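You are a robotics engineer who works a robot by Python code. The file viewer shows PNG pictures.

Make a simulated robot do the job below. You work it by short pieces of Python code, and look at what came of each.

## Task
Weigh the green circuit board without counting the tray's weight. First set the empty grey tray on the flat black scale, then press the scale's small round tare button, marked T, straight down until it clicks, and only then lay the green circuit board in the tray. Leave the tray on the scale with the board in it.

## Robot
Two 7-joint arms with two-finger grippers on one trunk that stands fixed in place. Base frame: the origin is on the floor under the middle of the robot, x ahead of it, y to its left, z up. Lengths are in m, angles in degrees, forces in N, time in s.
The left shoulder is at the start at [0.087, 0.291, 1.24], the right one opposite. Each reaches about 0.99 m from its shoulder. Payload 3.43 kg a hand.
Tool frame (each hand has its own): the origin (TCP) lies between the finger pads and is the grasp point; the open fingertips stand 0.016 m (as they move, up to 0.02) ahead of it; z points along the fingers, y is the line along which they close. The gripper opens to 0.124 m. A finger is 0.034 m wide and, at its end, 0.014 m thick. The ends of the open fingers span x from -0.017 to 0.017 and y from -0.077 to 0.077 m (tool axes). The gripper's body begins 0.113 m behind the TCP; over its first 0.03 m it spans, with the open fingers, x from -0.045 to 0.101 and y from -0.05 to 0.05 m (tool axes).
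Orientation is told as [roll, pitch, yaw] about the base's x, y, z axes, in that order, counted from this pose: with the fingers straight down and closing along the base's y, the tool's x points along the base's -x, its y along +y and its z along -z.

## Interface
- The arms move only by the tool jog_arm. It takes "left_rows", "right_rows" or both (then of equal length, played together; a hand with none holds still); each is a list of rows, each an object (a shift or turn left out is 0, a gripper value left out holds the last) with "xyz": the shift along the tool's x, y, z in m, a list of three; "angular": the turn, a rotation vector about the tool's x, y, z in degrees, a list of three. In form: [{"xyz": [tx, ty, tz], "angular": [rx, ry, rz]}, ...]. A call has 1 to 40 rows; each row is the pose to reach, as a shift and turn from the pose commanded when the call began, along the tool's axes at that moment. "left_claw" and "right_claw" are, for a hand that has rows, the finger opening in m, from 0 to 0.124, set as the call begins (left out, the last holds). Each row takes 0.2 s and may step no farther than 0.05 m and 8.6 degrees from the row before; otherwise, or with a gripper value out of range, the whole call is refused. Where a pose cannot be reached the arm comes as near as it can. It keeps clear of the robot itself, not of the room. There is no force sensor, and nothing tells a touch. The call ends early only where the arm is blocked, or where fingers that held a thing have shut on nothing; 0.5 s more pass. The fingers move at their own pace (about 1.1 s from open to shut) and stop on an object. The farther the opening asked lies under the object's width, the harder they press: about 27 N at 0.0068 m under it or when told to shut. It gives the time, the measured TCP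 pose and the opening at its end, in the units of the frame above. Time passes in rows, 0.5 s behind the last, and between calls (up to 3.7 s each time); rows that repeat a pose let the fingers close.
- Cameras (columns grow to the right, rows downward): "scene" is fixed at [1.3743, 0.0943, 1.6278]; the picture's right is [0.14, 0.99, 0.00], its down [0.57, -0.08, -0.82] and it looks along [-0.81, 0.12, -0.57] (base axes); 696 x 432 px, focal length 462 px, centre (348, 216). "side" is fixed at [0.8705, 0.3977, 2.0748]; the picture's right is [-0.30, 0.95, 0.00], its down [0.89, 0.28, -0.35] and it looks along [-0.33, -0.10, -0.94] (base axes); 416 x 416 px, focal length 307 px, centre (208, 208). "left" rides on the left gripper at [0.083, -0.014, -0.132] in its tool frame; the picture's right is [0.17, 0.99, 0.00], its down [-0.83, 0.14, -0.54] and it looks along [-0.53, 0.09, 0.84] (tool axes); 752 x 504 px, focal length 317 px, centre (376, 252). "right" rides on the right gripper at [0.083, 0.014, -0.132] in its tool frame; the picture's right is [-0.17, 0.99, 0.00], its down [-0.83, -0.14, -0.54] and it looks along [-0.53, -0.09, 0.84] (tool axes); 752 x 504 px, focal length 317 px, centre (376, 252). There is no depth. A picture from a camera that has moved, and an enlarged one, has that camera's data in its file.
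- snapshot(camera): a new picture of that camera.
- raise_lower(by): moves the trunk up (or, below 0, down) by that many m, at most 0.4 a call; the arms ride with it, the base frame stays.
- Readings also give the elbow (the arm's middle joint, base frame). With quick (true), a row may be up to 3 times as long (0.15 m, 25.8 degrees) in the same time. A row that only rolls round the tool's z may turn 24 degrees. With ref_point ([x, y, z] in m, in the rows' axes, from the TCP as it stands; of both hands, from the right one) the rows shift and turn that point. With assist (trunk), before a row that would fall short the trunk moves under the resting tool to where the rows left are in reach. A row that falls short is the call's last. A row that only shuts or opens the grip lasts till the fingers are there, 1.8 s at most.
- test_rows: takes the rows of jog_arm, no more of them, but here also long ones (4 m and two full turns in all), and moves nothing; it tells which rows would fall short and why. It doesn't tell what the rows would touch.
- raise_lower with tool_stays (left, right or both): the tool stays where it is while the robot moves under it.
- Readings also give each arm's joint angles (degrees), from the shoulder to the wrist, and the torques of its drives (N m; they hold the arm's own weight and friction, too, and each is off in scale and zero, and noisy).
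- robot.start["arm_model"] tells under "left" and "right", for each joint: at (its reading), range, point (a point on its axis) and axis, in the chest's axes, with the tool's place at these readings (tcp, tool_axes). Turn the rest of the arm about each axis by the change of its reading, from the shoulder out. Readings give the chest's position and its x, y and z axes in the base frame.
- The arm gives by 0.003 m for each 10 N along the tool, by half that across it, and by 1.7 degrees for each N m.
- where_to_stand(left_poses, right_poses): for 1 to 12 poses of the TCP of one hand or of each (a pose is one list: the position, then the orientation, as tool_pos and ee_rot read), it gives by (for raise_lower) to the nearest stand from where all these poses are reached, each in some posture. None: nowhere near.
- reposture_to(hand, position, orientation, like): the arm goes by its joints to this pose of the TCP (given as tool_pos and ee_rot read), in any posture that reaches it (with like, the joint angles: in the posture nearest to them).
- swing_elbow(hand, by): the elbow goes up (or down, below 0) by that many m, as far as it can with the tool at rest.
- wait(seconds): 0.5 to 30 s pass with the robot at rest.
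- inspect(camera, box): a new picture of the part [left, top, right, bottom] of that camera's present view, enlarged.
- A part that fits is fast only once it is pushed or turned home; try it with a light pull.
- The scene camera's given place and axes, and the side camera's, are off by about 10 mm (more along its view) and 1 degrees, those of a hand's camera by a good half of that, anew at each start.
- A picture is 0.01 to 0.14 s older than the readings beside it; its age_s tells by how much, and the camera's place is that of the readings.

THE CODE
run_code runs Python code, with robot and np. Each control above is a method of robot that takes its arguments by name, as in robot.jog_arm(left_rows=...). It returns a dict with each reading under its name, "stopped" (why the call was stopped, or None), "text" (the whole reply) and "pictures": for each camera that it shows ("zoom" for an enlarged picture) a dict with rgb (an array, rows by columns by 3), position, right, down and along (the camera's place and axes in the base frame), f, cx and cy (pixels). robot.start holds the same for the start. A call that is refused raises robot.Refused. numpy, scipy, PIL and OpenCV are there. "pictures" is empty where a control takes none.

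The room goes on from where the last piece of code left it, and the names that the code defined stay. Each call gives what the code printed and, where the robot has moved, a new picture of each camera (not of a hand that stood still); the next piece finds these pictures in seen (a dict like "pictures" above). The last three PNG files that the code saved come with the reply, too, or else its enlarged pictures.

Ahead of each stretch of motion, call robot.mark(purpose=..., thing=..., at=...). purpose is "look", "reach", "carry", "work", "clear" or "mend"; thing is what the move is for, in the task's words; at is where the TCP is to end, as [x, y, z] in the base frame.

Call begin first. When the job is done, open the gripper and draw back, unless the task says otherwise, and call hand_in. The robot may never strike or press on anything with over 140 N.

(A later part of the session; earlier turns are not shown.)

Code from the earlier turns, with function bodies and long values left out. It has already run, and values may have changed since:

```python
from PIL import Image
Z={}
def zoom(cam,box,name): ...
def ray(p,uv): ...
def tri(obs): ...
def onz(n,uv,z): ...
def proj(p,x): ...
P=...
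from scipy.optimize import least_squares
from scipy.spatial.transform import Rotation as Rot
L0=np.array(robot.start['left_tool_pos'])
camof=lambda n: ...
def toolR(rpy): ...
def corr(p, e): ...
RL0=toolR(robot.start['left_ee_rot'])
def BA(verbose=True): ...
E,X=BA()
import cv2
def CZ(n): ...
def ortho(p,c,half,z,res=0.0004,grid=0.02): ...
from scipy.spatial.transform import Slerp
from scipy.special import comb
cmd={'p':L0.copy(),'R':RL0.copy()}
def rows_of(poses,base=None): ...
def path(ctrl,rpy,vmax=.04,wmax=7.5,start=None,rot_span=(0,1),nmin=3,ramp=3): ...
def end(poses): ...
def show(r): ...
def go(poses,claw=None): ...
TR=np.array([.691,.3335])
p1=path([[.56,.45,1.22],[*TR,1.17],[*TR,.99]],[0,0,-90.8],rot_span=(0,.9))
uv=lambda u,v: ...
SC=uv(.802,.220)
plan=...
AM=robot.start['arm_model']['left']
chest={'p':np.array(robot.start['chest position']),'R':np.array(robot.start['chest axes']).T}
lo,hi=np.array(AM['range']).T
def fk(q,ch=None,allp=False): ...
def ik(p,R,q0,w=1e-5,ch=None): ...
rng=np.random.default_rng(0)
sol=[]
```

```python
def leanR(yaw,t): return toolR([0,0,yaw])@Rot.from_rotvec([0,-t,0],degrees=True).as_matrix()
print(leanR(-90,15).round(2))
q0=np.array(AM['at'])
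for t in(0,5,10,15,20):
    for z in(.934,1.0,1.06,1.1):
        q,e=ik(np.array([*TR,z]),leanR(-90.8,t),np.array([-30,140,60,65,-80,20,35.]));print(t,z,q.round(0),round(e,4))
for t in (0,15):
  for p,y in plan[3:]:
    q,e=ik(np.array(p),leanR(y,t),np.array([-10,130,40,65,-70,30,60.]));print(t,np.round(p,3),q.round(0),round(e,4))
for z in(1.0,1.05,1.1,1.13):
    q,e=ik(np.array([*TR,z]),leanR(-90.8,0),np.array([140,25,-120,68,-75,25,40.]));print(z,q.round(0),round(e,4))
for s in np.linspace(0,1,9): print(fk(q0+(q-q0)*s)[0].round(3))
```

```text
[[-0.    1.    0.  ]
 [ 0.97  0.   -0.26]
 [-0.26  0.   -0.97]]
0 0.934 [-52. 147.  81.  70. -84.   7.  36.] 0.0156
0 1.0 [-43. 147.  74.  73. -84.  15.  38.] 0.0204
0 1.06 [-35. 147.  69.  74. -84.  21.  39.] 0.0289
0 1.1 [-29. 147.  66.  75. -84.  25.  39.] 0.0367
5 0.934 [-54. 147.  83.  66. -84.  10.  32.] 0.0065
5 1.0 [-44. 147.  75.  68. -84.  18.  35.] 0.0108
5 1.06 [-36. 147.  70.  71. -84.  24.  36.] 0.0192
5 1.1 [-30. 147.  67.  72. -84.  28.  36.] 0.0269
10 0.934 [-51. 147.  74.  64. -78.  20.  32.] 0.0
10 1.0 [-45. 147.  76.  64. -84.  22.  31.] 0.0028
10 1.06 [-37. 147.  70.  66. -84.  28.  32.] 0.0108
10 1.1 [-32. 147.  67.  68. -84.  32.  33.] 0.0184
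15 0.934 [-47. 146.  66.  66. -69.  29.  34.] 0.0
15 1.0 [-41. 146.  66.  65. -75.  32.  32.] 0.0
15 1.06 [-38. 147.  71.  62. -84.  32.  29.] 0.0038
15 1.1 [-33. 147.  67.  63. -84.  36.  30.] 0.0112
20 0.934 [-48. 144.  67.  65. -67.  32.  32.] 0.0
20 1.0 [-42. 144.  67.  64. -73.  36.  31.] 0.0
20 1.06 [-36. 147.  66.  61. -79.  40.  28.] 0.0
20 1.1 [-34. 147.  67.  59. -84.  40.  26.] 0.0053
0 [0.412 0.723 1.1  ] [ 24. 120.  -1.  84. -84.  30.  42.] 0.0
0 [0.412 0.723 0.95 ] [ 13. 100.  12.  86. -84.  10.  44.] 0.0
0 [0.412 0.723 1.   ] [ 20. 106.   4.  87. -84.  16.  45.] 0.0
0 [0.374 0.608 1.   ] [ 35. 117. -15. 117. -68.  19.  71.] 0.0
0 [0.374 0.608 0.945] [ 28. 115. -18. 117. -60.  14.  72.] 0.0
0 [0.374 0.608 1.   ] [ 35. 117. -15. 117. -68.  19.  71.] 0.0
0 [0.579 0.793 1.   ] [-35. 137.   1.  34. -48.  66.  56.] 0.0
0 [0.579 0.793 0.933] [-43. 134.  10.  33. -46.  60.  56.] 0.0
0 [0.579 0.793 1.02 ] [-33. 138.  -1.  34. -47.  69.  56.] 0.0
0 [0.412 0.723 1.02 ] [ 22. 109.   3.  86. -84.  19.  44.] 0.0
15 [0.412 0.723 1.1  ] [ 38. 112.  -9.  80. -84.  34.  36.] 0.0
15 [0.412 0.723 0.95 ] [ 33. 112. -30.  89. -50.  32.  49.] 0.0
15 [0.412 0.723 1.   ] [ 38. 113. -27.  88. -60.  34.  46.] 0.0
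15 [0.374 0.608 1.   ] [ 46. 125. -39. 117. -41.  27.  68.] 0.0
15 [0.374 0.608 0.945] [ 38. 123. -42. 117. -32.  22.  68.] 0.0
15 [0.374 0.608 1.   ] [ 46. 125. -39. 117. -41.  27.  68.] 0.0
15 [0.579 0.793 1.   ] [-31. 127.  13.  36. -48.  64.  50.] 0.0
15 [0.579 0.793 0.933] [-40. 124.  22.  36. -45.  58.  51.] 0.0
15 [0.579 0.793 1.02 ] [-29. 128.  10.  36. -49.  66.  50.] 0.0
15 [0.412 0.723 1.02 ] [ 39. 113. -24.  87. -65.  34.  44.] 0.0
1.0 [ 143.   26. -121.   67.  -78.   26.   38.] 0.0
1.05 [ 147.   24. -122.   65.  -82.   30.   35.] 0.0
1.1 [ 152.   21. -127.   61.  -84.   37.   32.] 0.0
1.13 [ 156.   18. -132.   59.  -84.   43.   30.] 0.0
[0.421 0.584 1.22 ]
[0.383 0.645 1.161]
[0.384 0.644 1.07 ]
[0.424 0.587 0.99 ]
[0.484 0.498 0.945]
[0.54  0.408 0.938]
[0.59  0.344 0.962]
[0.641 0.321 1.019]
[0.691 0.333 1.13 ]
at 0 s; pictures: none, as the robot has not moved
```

```python
boxes=[((.55,-.105,.9),(.70,.045,1.04)),((.70,-.08,.9),(.77,.02,1.005)),((.60,-.125,.9),(.765,.06,.937))]
def cloud(a,b,n=4): return np.stack(np.meshgrid(*[np.linspace(x,y,n) for x,y in zip(a,b)]),-1).reshape(-1,3)
hand=np.vstack([cloud((-.017,-.077,-.11),(.017,.077,.018),6),cloud((-.045,-.05,-.2),(.101,.05,-.113))])
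def clear(poses,extra_pts=None):
    out=[]
    for p,R in poses:
        H=hand if extra_pts is None else np.vstack([hand,extra_pts])
        W=H@R.T+p;U=np.c_[(W[:,0]+W[:,1])/2**.5,(W[:,1]-W[:,0])/2**.5,W[:,2]]
        out.append(min(np.linalg.norm(np.maximum(0,np.maximum(np.array(a)-U,U-np.array(b))),axis=1).min() for a,b in boxes))
    return np.round(out,3)
for t in(12,15,18,20):
    Rg=leanR(-90.8,t);G=np.array([*TR,.936])
    pre=G-Rg[:,2]*.06
    p1=path([[.58,.52,1.19],G-Rg[:,2]*.15+[0,.04,0],pre],Rg,rot_span=(0,.95))
    p2=path([G],Rg,start=end(p1))
    Rs=leanR(-45,t)
    p3=path([G+[0,.02,.10],[.72,.60,1.09],[*SC,1.10],[*SC,.98]],Rs,start=end(p2))
    tray=(cloud((-.055,-.07,-.023),(.055,.07,-.004),6))@Rg
    print(t,len(p1),len(p2),len(p3),clear(p1).min(),clear(p3,tray).min())
    print(robot.test_rows(left_rows=rows_of((p1+p2+p3)[:40]))['text'])
print(clear(p1),clear(p3,tray))
```

```text
12 15 3 17 0.032 0.015
every row is in reach
15 16 3 17 0.032 0.015
every row is in reach
18 16 3 17 0.03 0.015
every row is in reach
20 16 3 17 0.028 0.015
every row is in reach
[0.163 0.159 0.15  0.14  0.129 0.115 0.101 0.086 0.067 0.047 0.028 0.028
 0.039 0.047 0.052 0.054] [0.037 0.029 0.036 0.023 0.015 0.016 0.026 0.033 0.037 0.039 0.038 0.044
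 0.065 0.088 0.097 0.094 0.091]
at 0 s; pictures: scene, side
```

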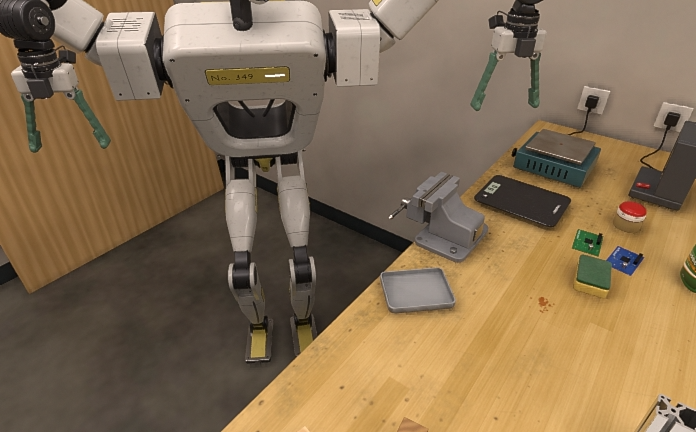

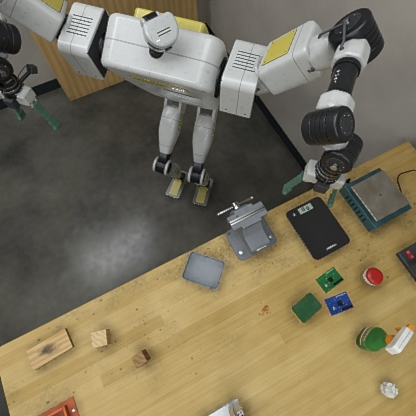

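```python
for t in(12,14):
    Rg=leanR(-90.8,t);G=np.array([*TR,.936])
    pre=G-Rg[:,2]*.055
    p1=path([[.62,.56,1.20],G-Rg[:,2]*.13+[0.005,.05,0],pre],Rg,rot_span=(0,.95))
    p2=path([G],Rg,start=end(p1))
    Rs=leanR(-45,t)
    p3=path([G+[0.01,.02,.12],[.76,.62,1.10],[*SC,1.11],[*SC,.98]],Rs,start=end(p2))
    tray=(cloud((-.055,-.07,-.023),(.055,.07,-.004),6))@Rg
    print(t,len(p1),len(p2),len(p3),clear(p1).min(),clear(p3,tray).min())
    q=q0.copy();es=[]
    for p,R in p1+p2+p3:
        q,e=ik(p,R,q);es.append(round(e*1000,1))
    print(np.array(es))
    print(robot.test_rows(left_rows=rows_of((p1+p2+p3)[:40]))['text'])
```

```text
12 15 3 18 0.03 0.027
[0. 0. 0. 0. 0. 0. 0. 0. 0. 0. 0. 0. 0. 0. 0. 0. 0. 0. 0. 0. 0. 0. 0. 0.
 0. 0. 0. 0. 0. 0. 0. 0. 0. 0. 0. 0.]
every row is in reach
14 15 3 18 0.029 0.027
[0. 0. 0. 0. 0. 0. 0. 0. 0. 0. 0. 0. 0. 0. 0. 0. 0. 0. 0. 0. 0. 0. 0. 0.
 0. 0. 0. 0. 0. 0. 0. 0. 0. 0. 0. 0.]
every row is in reach
at 0 s; pictures: scene, side
```

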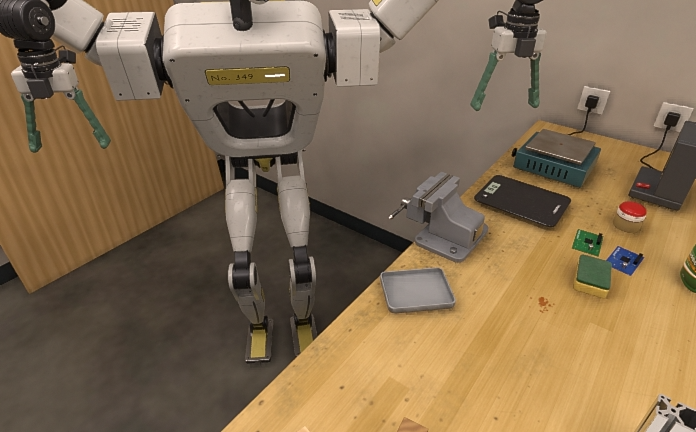

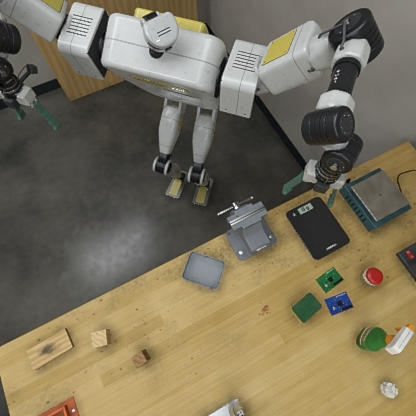

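```python
LEAN=12
Rg=leanR(-90.8,LEAN);G=np.array([*TR,.936]);pre=G-Rg[:,2]*.055
p1=path([[.62,.56,1.20],G-Rg[:,2]*.13+[0.005,.05,0],pre],Rg,rot_span=(0,.95))
robot.mark(purpose='reach',thing='grey tray',at=G.tolist())
r=go(p1)
print(r['pictures'].keys())
```

```text
stopped None
time 3.4
left_tool_pos [0.6924, 0.345, 0.9914]
left_ee_rot [-0.2, -12.0, -90.6]
left_width 0.1242
left_joint angles [-42.8, 147.1, 67.9, 63.4, -78.2, 28.4, 30.6]
left_joint torques [27.31, 2.76, 8.7, -3.63, 0.4, 0.28, 0.18]
left_elbow [0.4165, 0.4745, 1.3214]
chest position [0.0697, -0.0009, 1.2503]
cmd [0.6912 0.3449 0.9898]
dict_keys([])
at 3 s; pictures: scene, left, side
```

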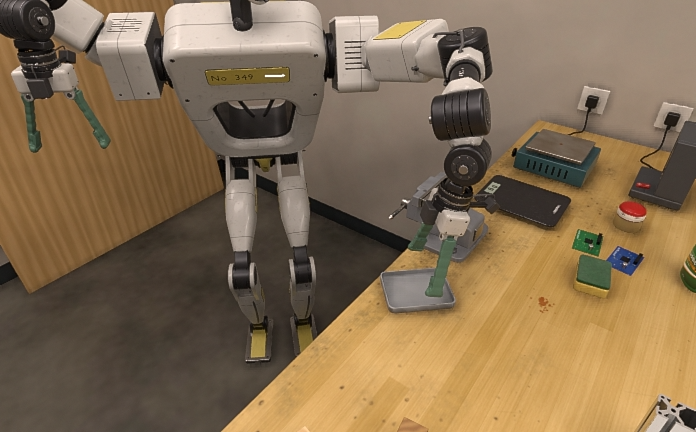

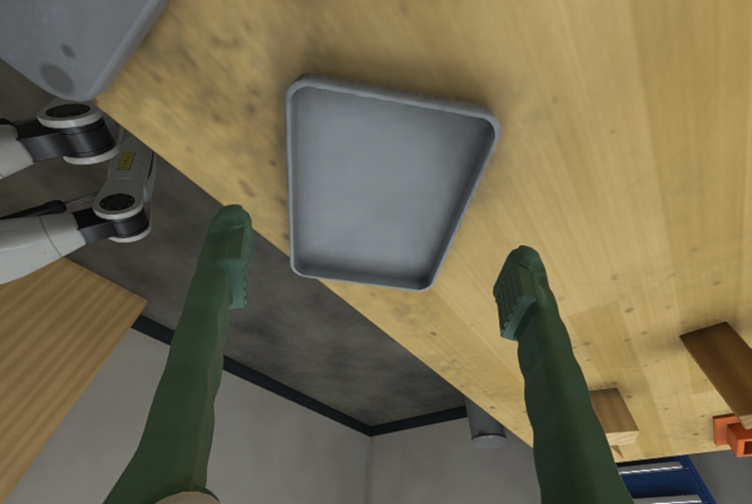

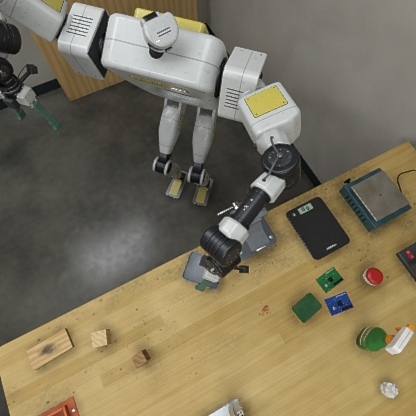

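```python
r1=r
zoom('left',[250,60,550,310],'l_tray2')
zoom('scene',[370,230,486,320],'s_tray2')
Image.fromarray(np.hstack([ortho(CZ('l_tray2'),(.69,.335),.1,.932),ortho(CZ('l_tray2'),(.69,.335),.1,.9135)])).save('o1.png')
```

```text
l_tray2 (504, 752, 3) 639.6 327.6 387.1
s_tray2 (432, 696, 3) 2218.2 -36.0 -67.2
at 3 s; pictures: l_tray2.png, s_tray2.png, o1.png
```

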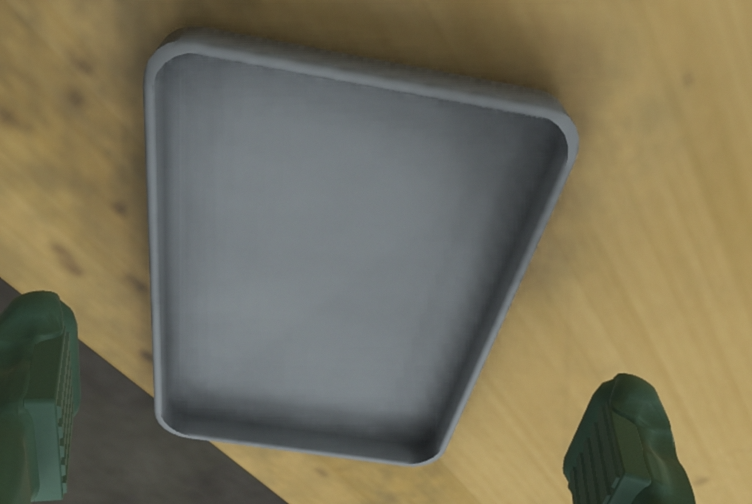

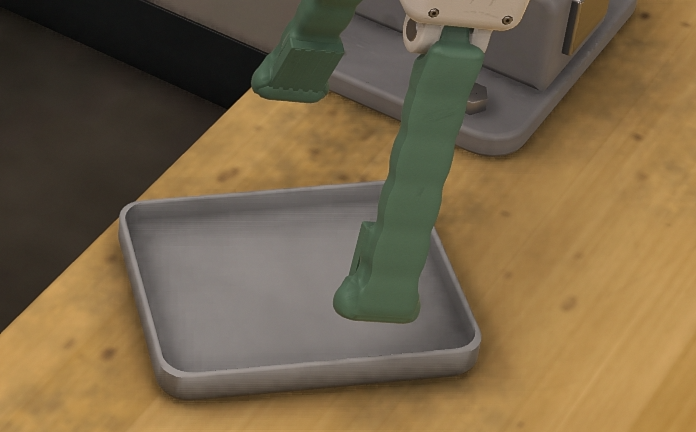

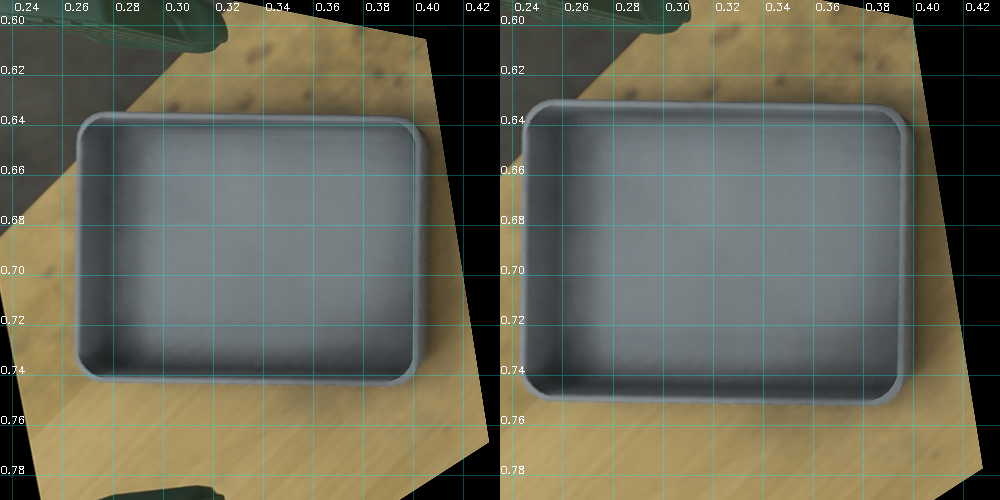

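```python
Z['l_full1']=seen['left']
P['tr1'].append(('l_tray2',(165,427)));P['tr2'].append(('l_tray2',(434,459)));P['tr3'].append(('l_tray2',(163,56)));P['tr4'].append(('l_tray2',(567,124)))
P['vs1']=[('l_full1',(57,79)),('s_vice',(242,303)),('d_vice',(105,242))]
P['vs2']=[('l_full1',(68.5,51)),('s_vice',(271.5,312)),('d_vice',(120,263))]
P['w1']=[('l_tray',(219,285)),('s_tray',(147,305)),('d_tray',(61,200))]
P['w2']=[('l_tray',(302,91)),('l_tray2',(120,208))]
P['w3']=[('l_tray',(409,102)),('l_tray2',(76,97)),('s_tray',(335,125))]
E,X=BA()
```

```text
scene [-7.1  9.3 11.4] [-0.41  0.15 -0.31]
side [ 0.6 -7.4 -2.3] [ 0.18  0.36 -0.56]
left [-3.5 -7.   9.3] [0.93 0.36 0.4 ]
right [-3.   1.3  3.5] [-0.07 -0.1  -0.24]
[ 0.0121  0.0557 -0.0212  0.0115  0.0704  0.0089] rms 10.508780575881056 119.28364224125863
T [0.3717 0.6088 0.9324] [1.1 0.8 1.9]
disp1 [0.345  0.6186 0.9294] [1.1 0.9 1.9]
disp2 [0.3016 0.6613 0.9294] [1.3 1.  1.9]
disp3 [0.3187 0.6785 0.9293] [1.3 1.  1.9]
disp4 [0.362  0.6359 0.9294] [1.2 0.9 1.9]
g1 [0.5928 0.7435 0.9125] [1.3 0.8 1.7]
g2 [0.5231 0.8001 0.9125] [1.4 0.9 1.7]
g4 [0.6299 0.7903 0.9126] [1.5 0.9 1.7]
gcap [0.6037 0.7835 0.9245] [1.4 0.9 1.7]
bcap [0.6741 0.8235 0.9241] [1.6 0.9 1.8]
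b4 [0.7013 0.8236 0.9125] [1.6 1.  1.8]
tr1 [0.6376 0.2693 0.929 ] [0.9 1.1 1.8]
tr2 [0.739  0.2686 0.9289] [1.4 1.4 1.8]
tr3 [0.6405 0.3992 0.9291] [0.8 0.9 1.8]
tr4 [0.7403 0.3992 0.929 ] [0.9 0.9 1.8]
boltA [0.5837 0.4486 0.9339] [1.3 0.9 2.1]
boltB [0.4879 0.5439 0.9316] [1.  0.6 2.3]
jaw1 [0.5164 0.3761 1.0363] [0.7 0.7 1.6]
jaw2 [0.5263 0.3864 1.0364] [0.7 0.6 1.6]
jaw3 [0.4157 0.4759 1.0365] [0.7 0.5 1.6]
jaw4 [0.4263 0.4865 1.0365] [0.7 0.5 1.6]
vspot [0.4866 0.3971 1.0369] [0.7 0.6 1.6]
vs1 [0.5255 0.3839 0.9262] [1.3 0.6 2. ]
vs2 [0.5381 0.3979 0.9276] [1.5 0.6 2.1]
w1 [0.7079 0.2484 0.9106] [0.9 1.  1.9]
w2 [0.6207 0.2947 0.9193] [0.5 1.  2.1]
w3 [0.6133 0.3563 0.9213] [0.6 0.9 2.1]
at 3 s; pictures: none, as the robot has not moved
```

```python
P['w2']=[('l_tray',(302,91)),('l_tray2',(147,357))]
P['w3']=[('l_tray',(409,102)),('l_tray2',(120,208))]
E,X=BA()
Image.fromarray(np.hstack([ortho(CZ(n),(.69,.335),.1,X['tr1'][2]) for n in('l_tray2','s_tray')])).save('o1.png')
```

```text
scene [-9.7  9.2 11.2] [-0.4   0.26 -0.29]
side [ 1.1 -7.2 -4.2] [ 0.2   0.29 -0.45]
left [-3.  -7.4  8.9] [0.67 0.16 0.41]
right [-3.   1.4  3.1] [-0.08 -0.1  -0.24]
[ 0.0121  0.0557 -0.0216  0.0114  0.0705  0.0087] rms 4.01684246924909 62.43196064684251
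T [0.373  0.6082 0.9336] [1.1 0.8 1.8]
disp1 [0.3465 0.6179 0.9308] [1.1 0.9 1.8]
disp2 [0.3033 0.6606 0.9307] [1.2 1.  1.9]
disp3 [0.3204 0.6777 0.9307] [1.2 1.  1.9]
disp4 [0.3635 0.6351 0.9307] [1.1 0.9 1.8]
g1 [0.5944 0.7422 0.9139] [1.3 0.7 1.7]
g2 [0.5248 0.7989 0.9139] [1.4 0.9 1.7]
g4 [0.6315 0.789  0.9141] [1.4 0.8 1.7]
gcap [0.6052 0.7823 0.9259] [1.4 0.8 1.7]
bcap [0.6757 0.8221 0.9255] [1.5 0.9 1.8]
b4 [0.703  0.8221 0.914 ] [1.5 0.9 1.7]
tr1 [0.6381 0.2682 0.9301] [0.9 1.  1.8]
tr2 [0.7399 0.2671 0.9301] [1.2 1.2 1.8]
tr3 [0.6407 0.3992 0.9302] [0.8 0.8 1.8]
tr4 [0.7402 0.3989 0.93  ] [0.9 0.9 1.8]
boltA [0.5845 0.4477 0.9349] [1.3 0.8 2.1]
boltB [0.489  0.5431 0.9331] [1.  0.6 2.2]
jaw1 [0.5171 0.3752 1.0373] [0.7 0.6 1.6]
jaw2 [0.5271 0.3856 1.0374] [0.7 0.5 1.6]
jaw3 [0.4164 0.4755 1.0373] [0.6 0.5 1.6]
jaw4 [0.427  0.4861 1.0374] [0.6 0.4 1.6]
vspot [0.4873 0.3963 1.0378] [0.6 0.5 1.6]
vs1 [0.5251 0.3837 0.9264] [1.1 0.5 2. ]
vs2 [0.5376 0.3977 0.9275] [1.2 0.5 2. ]
w1 [0.7091 0.247  0.9128] [0.8 0.9 1.8]
w2 [0.6278 0.2874 0.9128] [0.5 0.9 2. ]
w3 [0.6222 0.3234 0.9189] [0.5 1.  2. ]
at 3 s; pictures: o1.png
```

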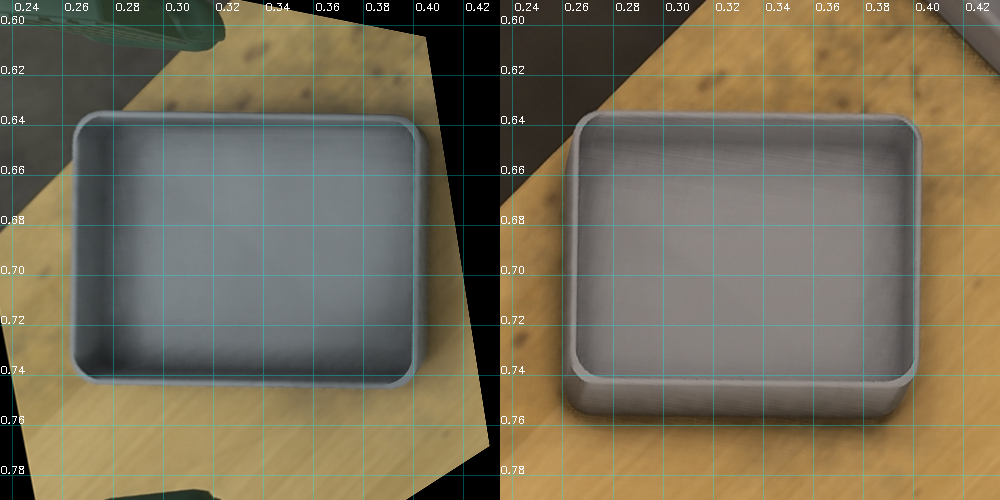

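```python
del P['w3'];E,X=BA(False)
print({k:X[k].round(4) for k in('T','disp1','g1','w1','w2','tr1','tr4')})
G=np.array([.689,.330,.934])
robot.mark(purpose='reach',thing='grey tray',at=G.tolist())
r=go(path([G],Rg,vmax=.02))
r=go([(cmd['p'],cmd['R'])],claw=.099)
rg=r
```

```text
{'T': array([0.3733, 0.608 , 0.934 ]), 'disp1': array([0.3467, 0.6178, 0.9312]), 'g1': array([0.5947, 0.7419, 0.9143]), 'w1': array([0.7092, 0.2465, 0.9133]), 'w2': array([0.6278, 0.2871, 0.9133]), 'tr1': array([0.6381, 0.2679, 0.9304]), 'tr4': array([0.7402, 0.3988, 0.9302])}
stopped None
time 4.9
left_tool_pos [0.6901, 0.329, 0.9341]
left_ee_rot [-0.2, -12.0, -90.5]
left_width 0.1242
left_joint angles [-47.8, 146.9, 67.8, 66.3, -72.2, 25.0, 34.6]
left_joint torques [26.67, 2.44, 9.58, -3.2, 0.42, 0.1, 0.18]
left_elbow [0.4205, 0.4755, 1.2942]
chest position [0.0697, -0.0008, 1.2503]
cmd [0.689 0.33  0.934]
stopped None
time 5.6
left_tool_pos [0.69, 0.3289, 0.9342]
left_ee_rot [0.3, -12.0, -90.6]
left_width 0.112
left_joint angles [-47.8, 146.3, 68.1, 67.2, -71.7, 24.4, 35.0]
left_joint torques [27.15, 2.6, 9.18, -3.01, 0.32, 0.1, 0.19]
left_elbow [0.4192, 0.4802, 1.2947]
chest position [0.0698, -0.0009, 1.2503]
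cmd [0.689 0.33  0.934]
at 6 s; pictures: scene, left, side
```

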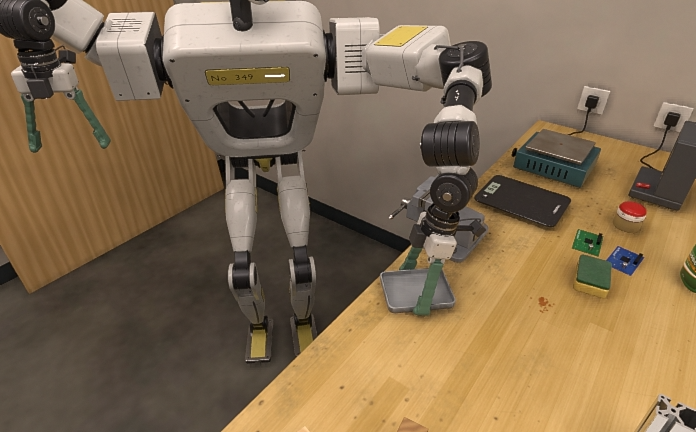

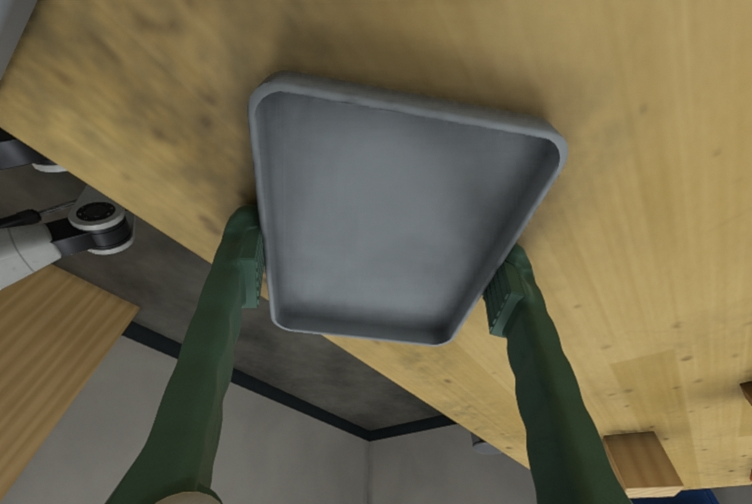

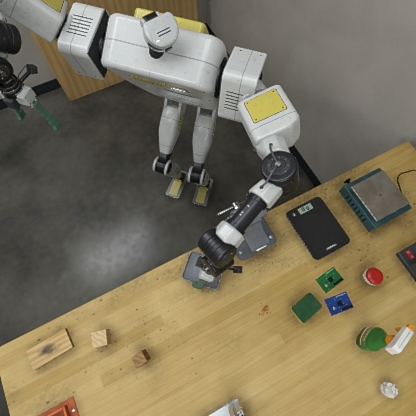

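```python
s=robot.snapshot(camera='left');print(s['text'])
Z['l_grip']=s['pictures']['left']
zoom('left',[190,170,340,330],'l_g1')
zoom('left',[430,200,580,360],'l_g2')
zoom('scene',[370,250,470,325],'s_g')
```

```text
taken
l_g1 (504, 752, 3) 999.4 725.6 258.3
l_g2 (504, 752, 3) 999.4 -30.3 163.8
s_g (432, 696, 3) 2661.9 -66.7 -195.8
at 6 s; pictures: l_g1.png, l_g2.png, s_g.png
```

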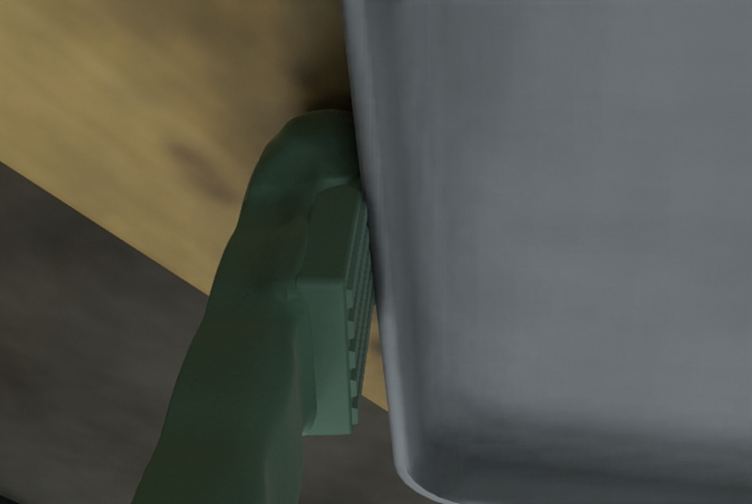

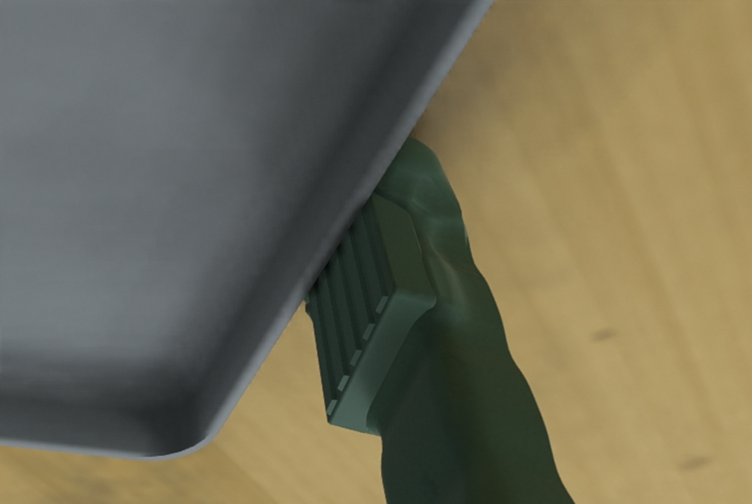

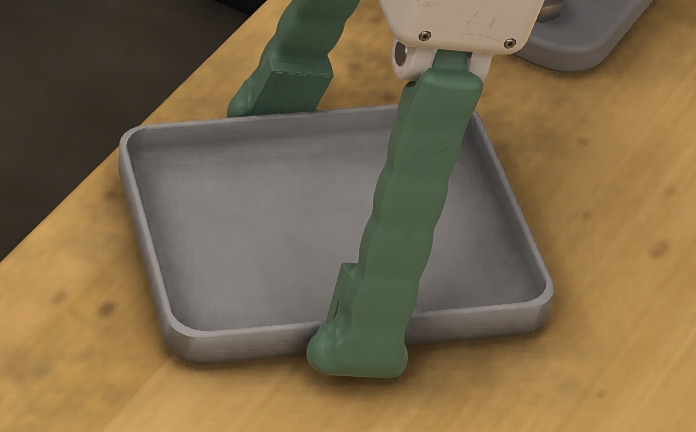

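```python
Rs=leanR(-45,LEAN)
robot.mark(purpose='carry',thing='grey tray',at=[float(SC[0]),float(SC[1]),.953])
r=go(path([G+[0,0,.02],G+[0.003,.008,.045]],Rg,vmax=.02))
```

```text
stopped None
time 6.8
left_tool_pos [0.6913, 0.3369, 0.979]
left_ee_rot [0.2, -12.3, -90.6]
left_width 0.112
left_joint angles [-46.9, 146.5, 75.0, 62.9, -81.1, 23.3, 29.7]
left_joint torques [27.06, 2.75, 8.95, -2.96, 0.37, 0.34, 0.06]
left_elbow [0.4188, 0.4766, 1.3021]
chest position [0.0696, -0.0006, 1.2505]
cmd [0.692 0.338 0.979]
at 7 s; pictures: scene, left, side
```

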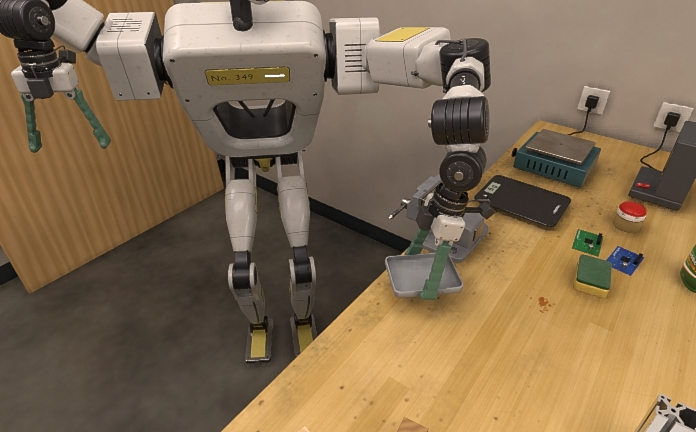

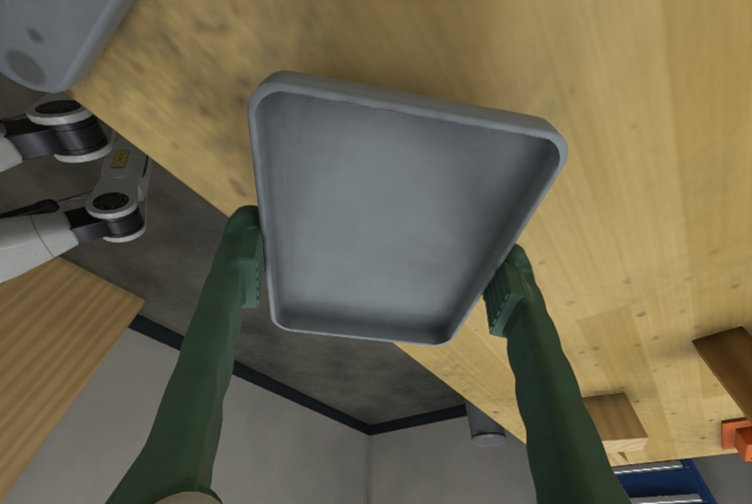

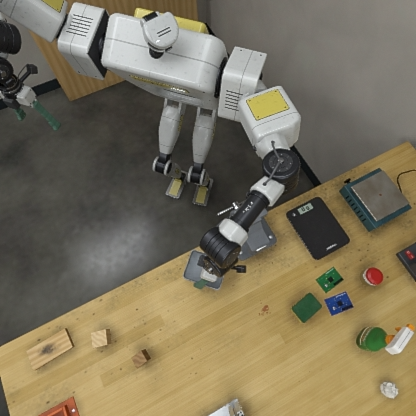

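```python
S=np.array([*uv(.802,.2160),.9522])
p3=path([cmd['p']+[0.012,.03,.07],[.76,.62,1.10],[*S[:2],1.10],[*S[:2],.978]],Rs)
print(len(p3),clear(p3,tray))
t=robot.test_rows(left_rows=rows_of(p3))['text'];print(t)
if 'every row' in t and clear(p3,tray).min()>.025:
    robot.mark(purpose='carry',thing='grey tray',at=S.tolist())
    r=go(p3)
```

```text
17 [0.045 0.054 0.046 0.034 0.035 0.035 0.042 0.042 0.044 0.044 0.04  0.045
 0.067 0.09  0.092 0.09  0.087]
every row is in reach
stopped None
time 10.7
left_tool_pos [0.4152, 0.7184, 0.9785]
left_ee_rot [0.1, -12.2, -45.1]
left_width 0.112
left_joint angles [36.9, 108.4, -22.1, 88.8, -65.2, 27.4, 45.3]
left_joint torques [7.82, 25.39, 10.11, -3.79, 0.34, 0.12, 0.17]
left_elbow [0.1028, 0.6603, 1.3507]
chest position [0.0696, -0.0008, 1.2501]
cmd [0.4144 0.7198 0.978 ]
at 11 s; pictures: scene, left, side
```

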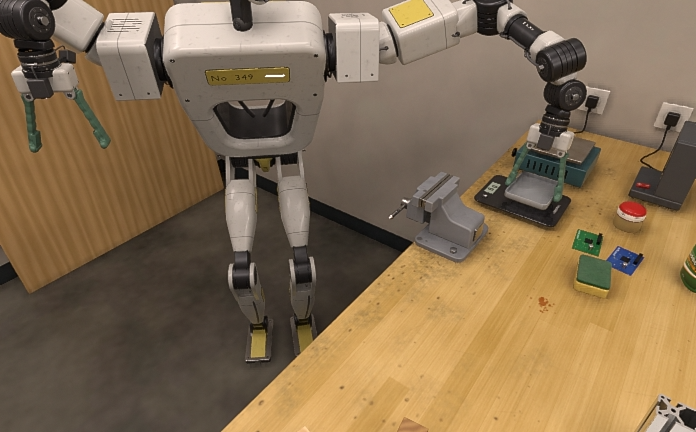

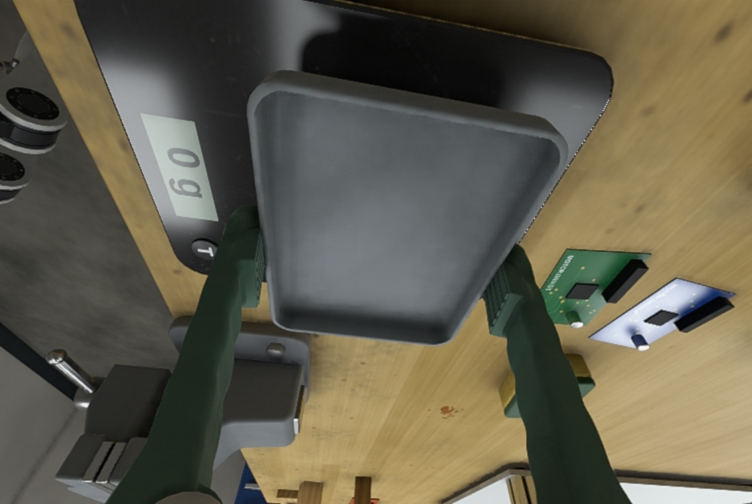

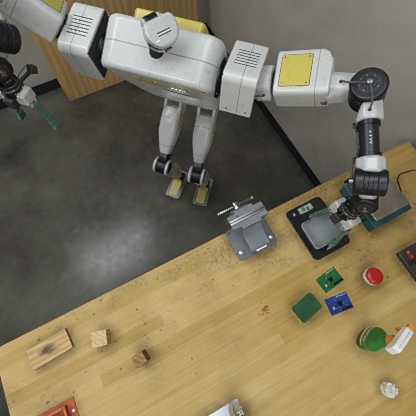

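```python
zoom('left',[110,100,290,280],'l_sc3')
zoom('left',[530,230,740,370],'l_pcb3')
for k in('T','disp1','disp2','disp3','disp4'): print(k,proj(CZ('l_sc3'),X[k]).round(1))
for k in('g1','g2','g4','gcap','bcap'): print(k,proj(CZ('l_pcb3'),X[k]).round(1))
```

```text
l_sc3 (504, 752, 3) 888.4 868.8 425.6
l_pcb3 (504, 752, 3) 1136.2 -551.5 80.1
T [388.4 418.1]
disp1 [309.1 314.6]
disp2 [203.2  19.9]
disp3 [357.1  44.6]
disp4 [427.5 330.1]
g1 [-34.  324.9]
g2 [137.2  62.7]
g4 [203.9 336.7]
gcap [170.2 336.2]
bcap [407.4 416.9]
at 11 s; pictures: l_sc3.png, l_pcb3.png
```

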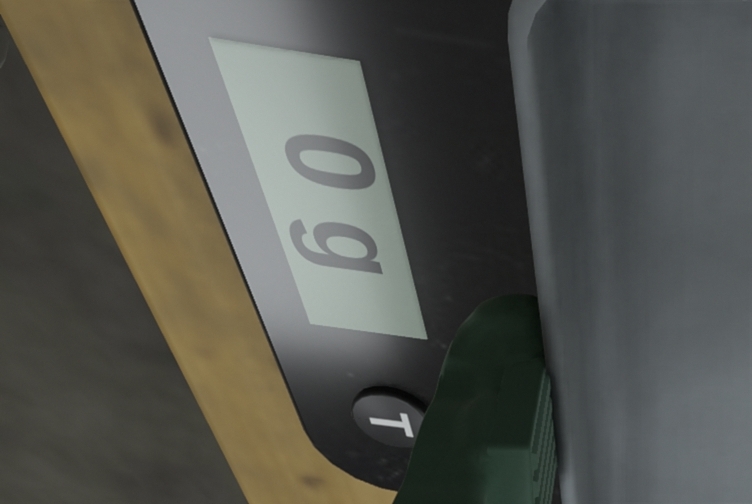

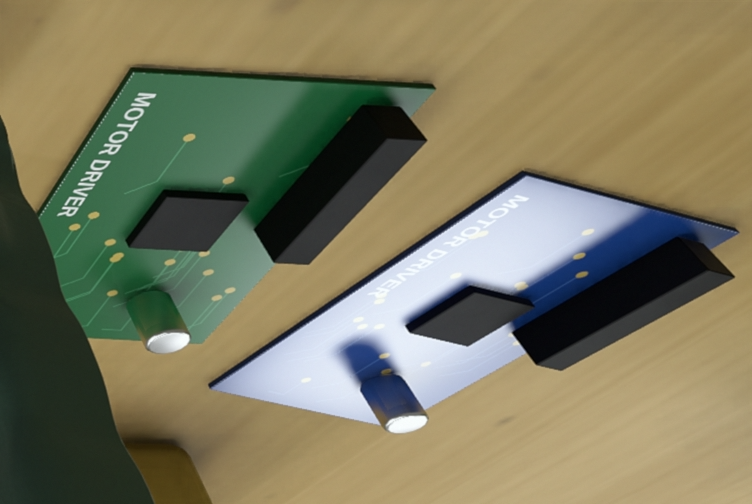

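```python
for k,u_ in {'T':(390,423),'disp1':(310,323),'disp2':(209,38),'disp3':(360,61),'disp4':(427,339)}.items(): P[k].append(('l_sc3',u_))
for k,u_ in {'g2':(134,72),'g4':(202,344),'gcap':(168,342),'bcap':(406,422)}.items(): P[k].append(('l_pcb3',u_))
P['g3']=[('l_pcb3',(436,89)),('s_pcb',(308,130)),('d_scale',(265,282))]
P['b2']=[('l_pcb3',(526,176)),('s_pcb',(397,191)),('d_scale',(270,316))]
P['b3']=[('l_pcb3',(738,233)),('s_pcb',(562,260)),('d_scale',(294,364))]
P['b1']=[('l_pcb3',(211,389)),('l_pcb',(273,357)),('d_scale',(205,341))]
P['h1']=[('l_pcb3',(389,139)),('s_pcb',(282,111))]
P['h2']=[('l_pcb3',(426,140)),('s_pcb',(303,116))]
P['h3']=[('l_pcb3',(308,264)),('s_pcb',(287,170))]
P['h4']=[('l_pcb3',(274,262)),('s_pcb',(266,165))]
E,X=BA()
```

```text
scene [-7.9  5.9  9.3] [-0.39  0.19 -0.3 ]
side [ 3.5 -8.3 -6.9] [ 0.2   0.18 -0.45]
left [-3.  -5.6  5.7] [0.5  0.1  0.36]
right [-3.   3.5 -0. ] [-0.13 -0.09 -0.23]
[ 0.0121  0.0557 -0.0256  0.0109  0.0706  0.0056] rms 0.5528554685540745 3.384458201228239
T [0.3739 0.6077 0.9383] [0.4 0.5 2.1]
disp1 [0.3476 0.6173 0.936 ] [0.4 0.5 2.1]
disp2 [0.3054 0.6596 0.9361] [0.4 0.5 2.1]
disp3 [0.3222 0.6767 0.9361] [0.4 0.5 2.1]
disp4 [0.3645 0.6343 0.936 ] [0.4 0.5 2.1]
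g1 [0.5949 0.7415 0.9192] [0.6 0.7 2.2]
g2 [0.5255 0.7977 0.9191] [0.6 0.6 2.2]
g4 [0.6322 0.7879 0.9194] [0.6 0.7 2.2]
gcap [0.6057 0.7814 0.9309] [0.6 0.6 2.2]
bcap [0.6762 0.8213 0.9306] [0.7 0.7 2.2]
b4 [0.7034 0.8212 0.9193] [0.7 0.8 2.2]
tr1 [0.6385 0.2685 0.935 ] [1.  1.1 2.2]
tr2 [0.7404 0.2672 0.9351] [1.  1.2 2.2]
tr3 [0.6409 0.3999 0.935 ] [0.7 0.8 2.3]
tr4 [0.7398 0.3995 0.9348] [0.9 0.9 2.3]
boltA [0.585  0.4476 0.9397] [1.1 0.8 2.6]
boltB [0.4898 0.5429 0.9381] [0.7 0.6 2.7]
jaw1 [0.5177 0.3752 1.0419] [0.6 0.6 2.3]
jaw2 [0.5276 0.3856 1.042 ] [0.6 0.6 2.3]
jaw3 [0.417  0.4754 1.0419] [0.5 0.4 2.3]
jaw4 [0.4276 0.486  1.042 ] [0.5 0.4 2.3]
vspot [0.4879 0.3964 1.0424] [0.6 0.5 2.3]
vs1 [0.5252 0.3841 0.9305] [1.  0.6 2.4]
vs2 [0.5376 0.3981 0.9315] [1.  0.6 2.5]
w1 [0.7099 0.2471 0.9183] [0.7 0.9 2.1]
w2 [0.6281 0.288  0.9185] [0.4 0.9 2.2]
g3 [0.5624 0.8439 0.9195] [0.7 0.6 2.2]
b2 [0.6025 0.8564 0.9192] [0.7 0.7 2.2]
b3 [0.6498 0.8922 0.9192] [0.9 0.8 2.3]
b1 [0.6561 0.7852 0.9194] [0.9 0.7 2.2]
h1 [0.5596 0.8318 0.9286] [0.7 0.6 2.2]
h2 [0.564  0.8376 0.9285] [0.7 0.6 2.2]
h3 [0.5947 0.8127 0.9285] [0.7 0.7 2.2]
h4 [0.5904 0.807  0.9282] [0.7 0.7 2.2]
at 11 s; pictures: none, as the robot has not moved
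```

```python
S=np.array([.4136,.7210,.9513])
robot.mark(purpose='carry',thing='grey tray',at=S.tolist())
r=go(path([S],Rs,vmax=.011))
zoom('left',[60,60,300,300],'l_sc4')
zoom('scene',[465,165,581,237],'s_sc4')
```

```text
stopped None
time 11.8
left_tool_pos [0.4133, 0.7196, 0.951]
left_ee_rot [0.2, -12.1, -45.2]
left_width 0.112
left_joint angles [36.4, 106.2, -23.4, 88.4, -63.5, 25.3, 44.9]
left_joint torques [8.55, 24.65, 9.97, -3.41, 0.31, 0.3, 0.07]
left_elbow [0.1049, 0.6634, 1.335]
chest position [0.0698, -0.0008, 1.2501]
cmd [0.4136 0.721  0.9513]
l_sc4 (504, 752, 3) 666.3 787.6 403.2
s_sc4 (432, 696, 3) 2772.8 -702.0 306.0
at 12 s; pictures: scene, left, side, l_sc4.png, s_sc4.png
```

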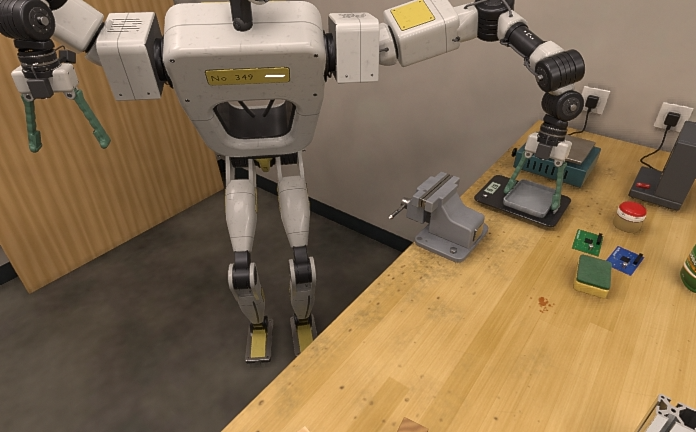

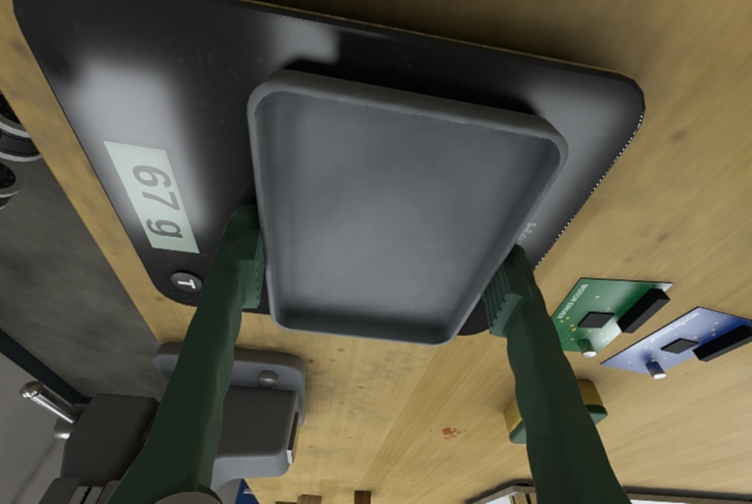

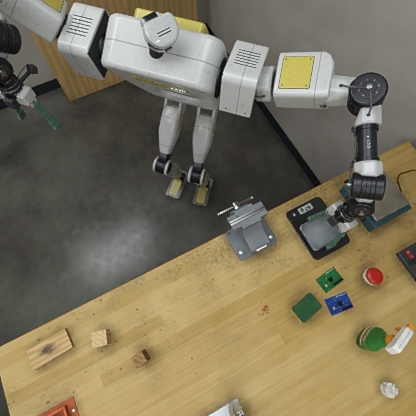

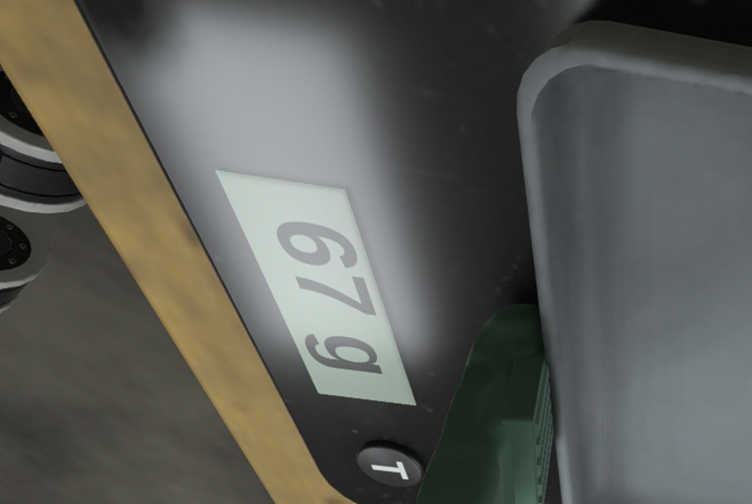

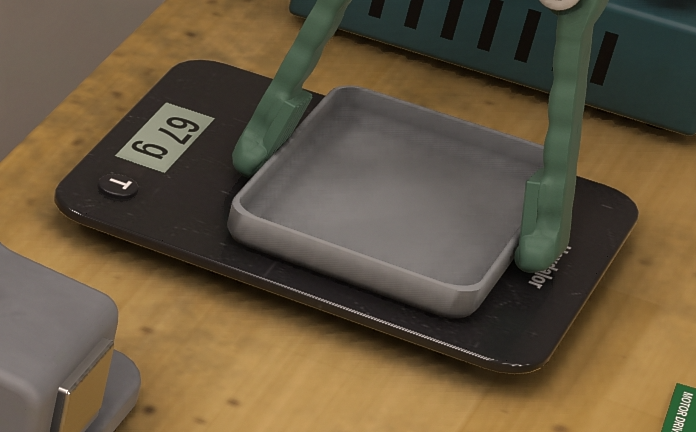

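```python
Rb=leanR(-45,12)@Rot.from_rotvec([-7,0,0],degrees=True).as_matrix()
tipc=np.array([.011,-.007,.009])
Tb=np.array([.3739,.6077,.9355])
Bt=Tb+[0,0,.007]-Rb@tipc   # TCP at touch
up=S+[0,0,.04]
pa=path([up],Rs,vmax=.025)
pb=path([up+[-.005,-.015,.018],Bt+[0,0,.06],Bt+[0,0,.018]],Rb,vmax=.025,start=end(pa))
print(Bt,len(pb),np.array([p for p,_ in pb]).round(3))
t=robot.test_rows(left_rows=rows_of(pa+pb+[(Bt-[0,0,.008],Rb)]))['text'];print(t)
if 'every row' in t:
    robot.mark(purpose='clear',thing='grey tray',at=up.tolist())
    r=go([(cmd['p'],cmd['R'])],claw=.124)
    r=go(pa)
    robot.mark(purpose='reach',thing='tare button',at=Bt.tolist())
    r=go(pb,claw=0.0)
    zoom('scene',[465,150,581,237],'s_b1')
    zoom('left',[270,120,490,300],'l_b1')
```

```text
[0.38420679 0.60566777 0.95435918] 8 [[0.412 0.716 0.995]
 [0.408 0.702 1.001]
 [0.403 0.68  1.004]
 [0.397 0.658 1.004]
 [0.391 0.635 1.001]
 [0.387 0.615 0.992]
 [0.384 0.606 0.978]
 [0.384 0.606 0.972]]
every row is in reach
stopped None
time 12.5
left_tool_pos [0.4154, 0.7197, 0.9503]
left_ee_rot [0.2, -12.2, -45.2]
left_width 0.1239
left_joint angles [36.4, 106.1, -23.5, 88.4, -63.4, 25.2, 44.9]
left_joint torques [8.3, 24.52, 9.69, -3.76, 0.42, 0.22, 0.14]
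left_elbow [0.1067, 0.6642, 1.3361]
chest position [0.0698, -0.0008, 1.2501]
cmd [0.4136 0.721  0.9513]
stopped None
time 13.6
left_tool_pos [0.414, 0.7203, 0.9898]
left_ee_rot [0.2, -12.1, -45.2]
left_width 0.1239
left_joint angles [37.2, 109.5, -21.6, 88.6, -66.0, 28.5, 45.0]
left_joint torques [7.64, 25.02, 10.35, -4.2, 0.28, 0.29, 0.04]
left_elbow [0.1022, 0.6589, 1.3625]
chest position [0.0699, -0.0006, 1.2501]
cmd [0.4136 0.721  0.9913]
stopped None
time 15.6
left_tool_pos [0.385, 0.6046, 0.9712]
left_ee_rot [6.9, -12.1, -44.9]
left_width 0.0
left_joint angles [60.3, 113.1, -41.3, 121.4, -57.0, 10.5, 68.5]
left_joint torques [4.78, 18.4, 9.66, -3.3, 0.64, 0.03, 0.03]
left_elbow [0.0419, 0.6537, 1.3686]
chest position [0.0698, -0.0008, 1.2501]
cmd [0.3842 0.6057 0.9724]
s_b1 (432, 696, 3) 2294.7 -521.0 327.7
l_b1 (504, 752, 3) 888.4 364.8 369.6
at 16 s; pictures: scene, left, side, s_b1.png, l_b1.png
```

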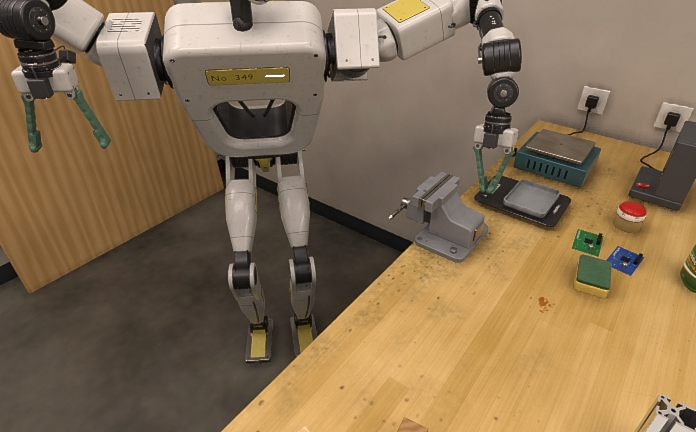

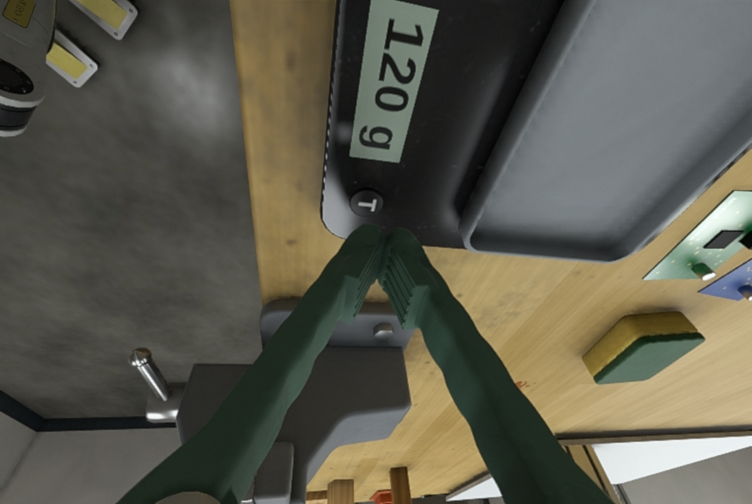

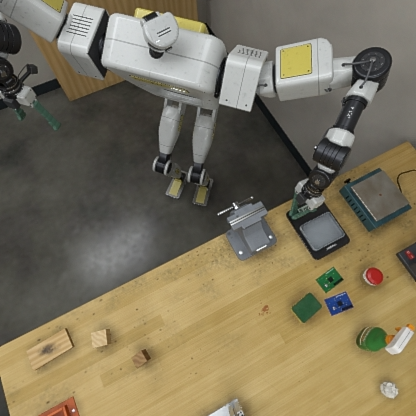

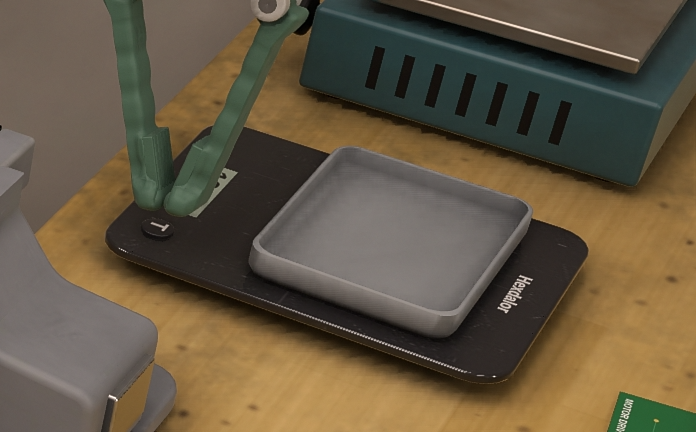

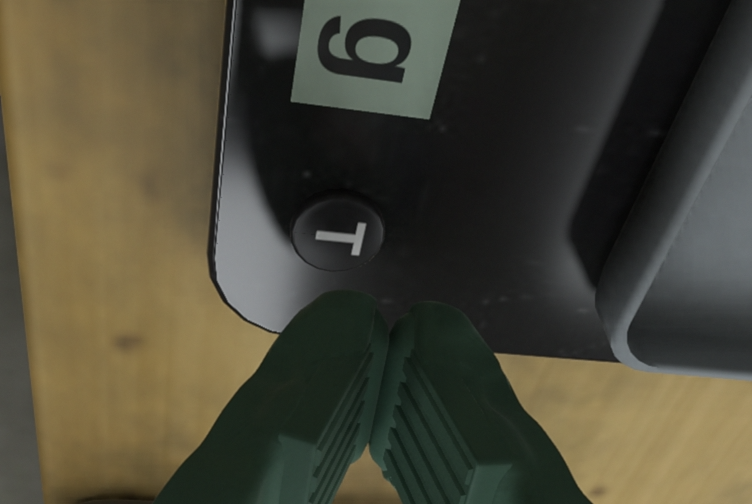

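```python
pm=np.array(r['left_tool_pos']);Rm=toolR(r['left_ee_rot'])
tc_=pm+Rm@tipc
print(tc_)
P['T'].append(('l_b1',(338,234)));P['disp1'].append(('l_b1',(291,102)));P['disp4'].append(('l_b1',(430,119)))
for k,u_ in {'T':(390,466),'disp1':(319,394),'disp2':(216,170),'disp3':(346,189),'disp4':(416,405)}.items(): P[k].append(('l_sc4',u_))
E,X=BA(False);print(E['left'].round(4),X['T'],X['disp1'],X['w1'],X['g1'])
ims=[]
for n in('l_b1','s_b1'):
    p=CZ(n);im=np.ascontiguousarray(p['rgb']).copy()
    for c in([.011,-.007,.009],[.011,.007,.009],[-.011,-.007,.009],[-.011,.007,.009]):
        w=pm+Rm@c;d=(w-p['position'])@p['along']
        cv2.circle(im,tuple(proj(p,w).round().astype(int).tolist()),int(.007*p['f']/d),(255,255,0),1)
    cv2.drawMarker(im,tuple(proj(p,[tc_[0],tc_[1],X['T'][2]]).round().astype(int).tolist()),(255,0,0),0,10)
    Image.fromarray(im).save(n+'_o.png')
```

```text
[0.37469078 0.60658904 0.95933561]
[-0.0022 -0.0081  0.009   0.0082 -0.0021  0.0082] [0.37351513 0.60706007 0.93250609] [0.34766201 0.61593127 0.93056614] [0.7094327  0.24515483 0.91418975] [0.59553181 0.74043383 0.91485061]
at 16 s; pictures: l_b1_o.png, s_b1_o.png
```

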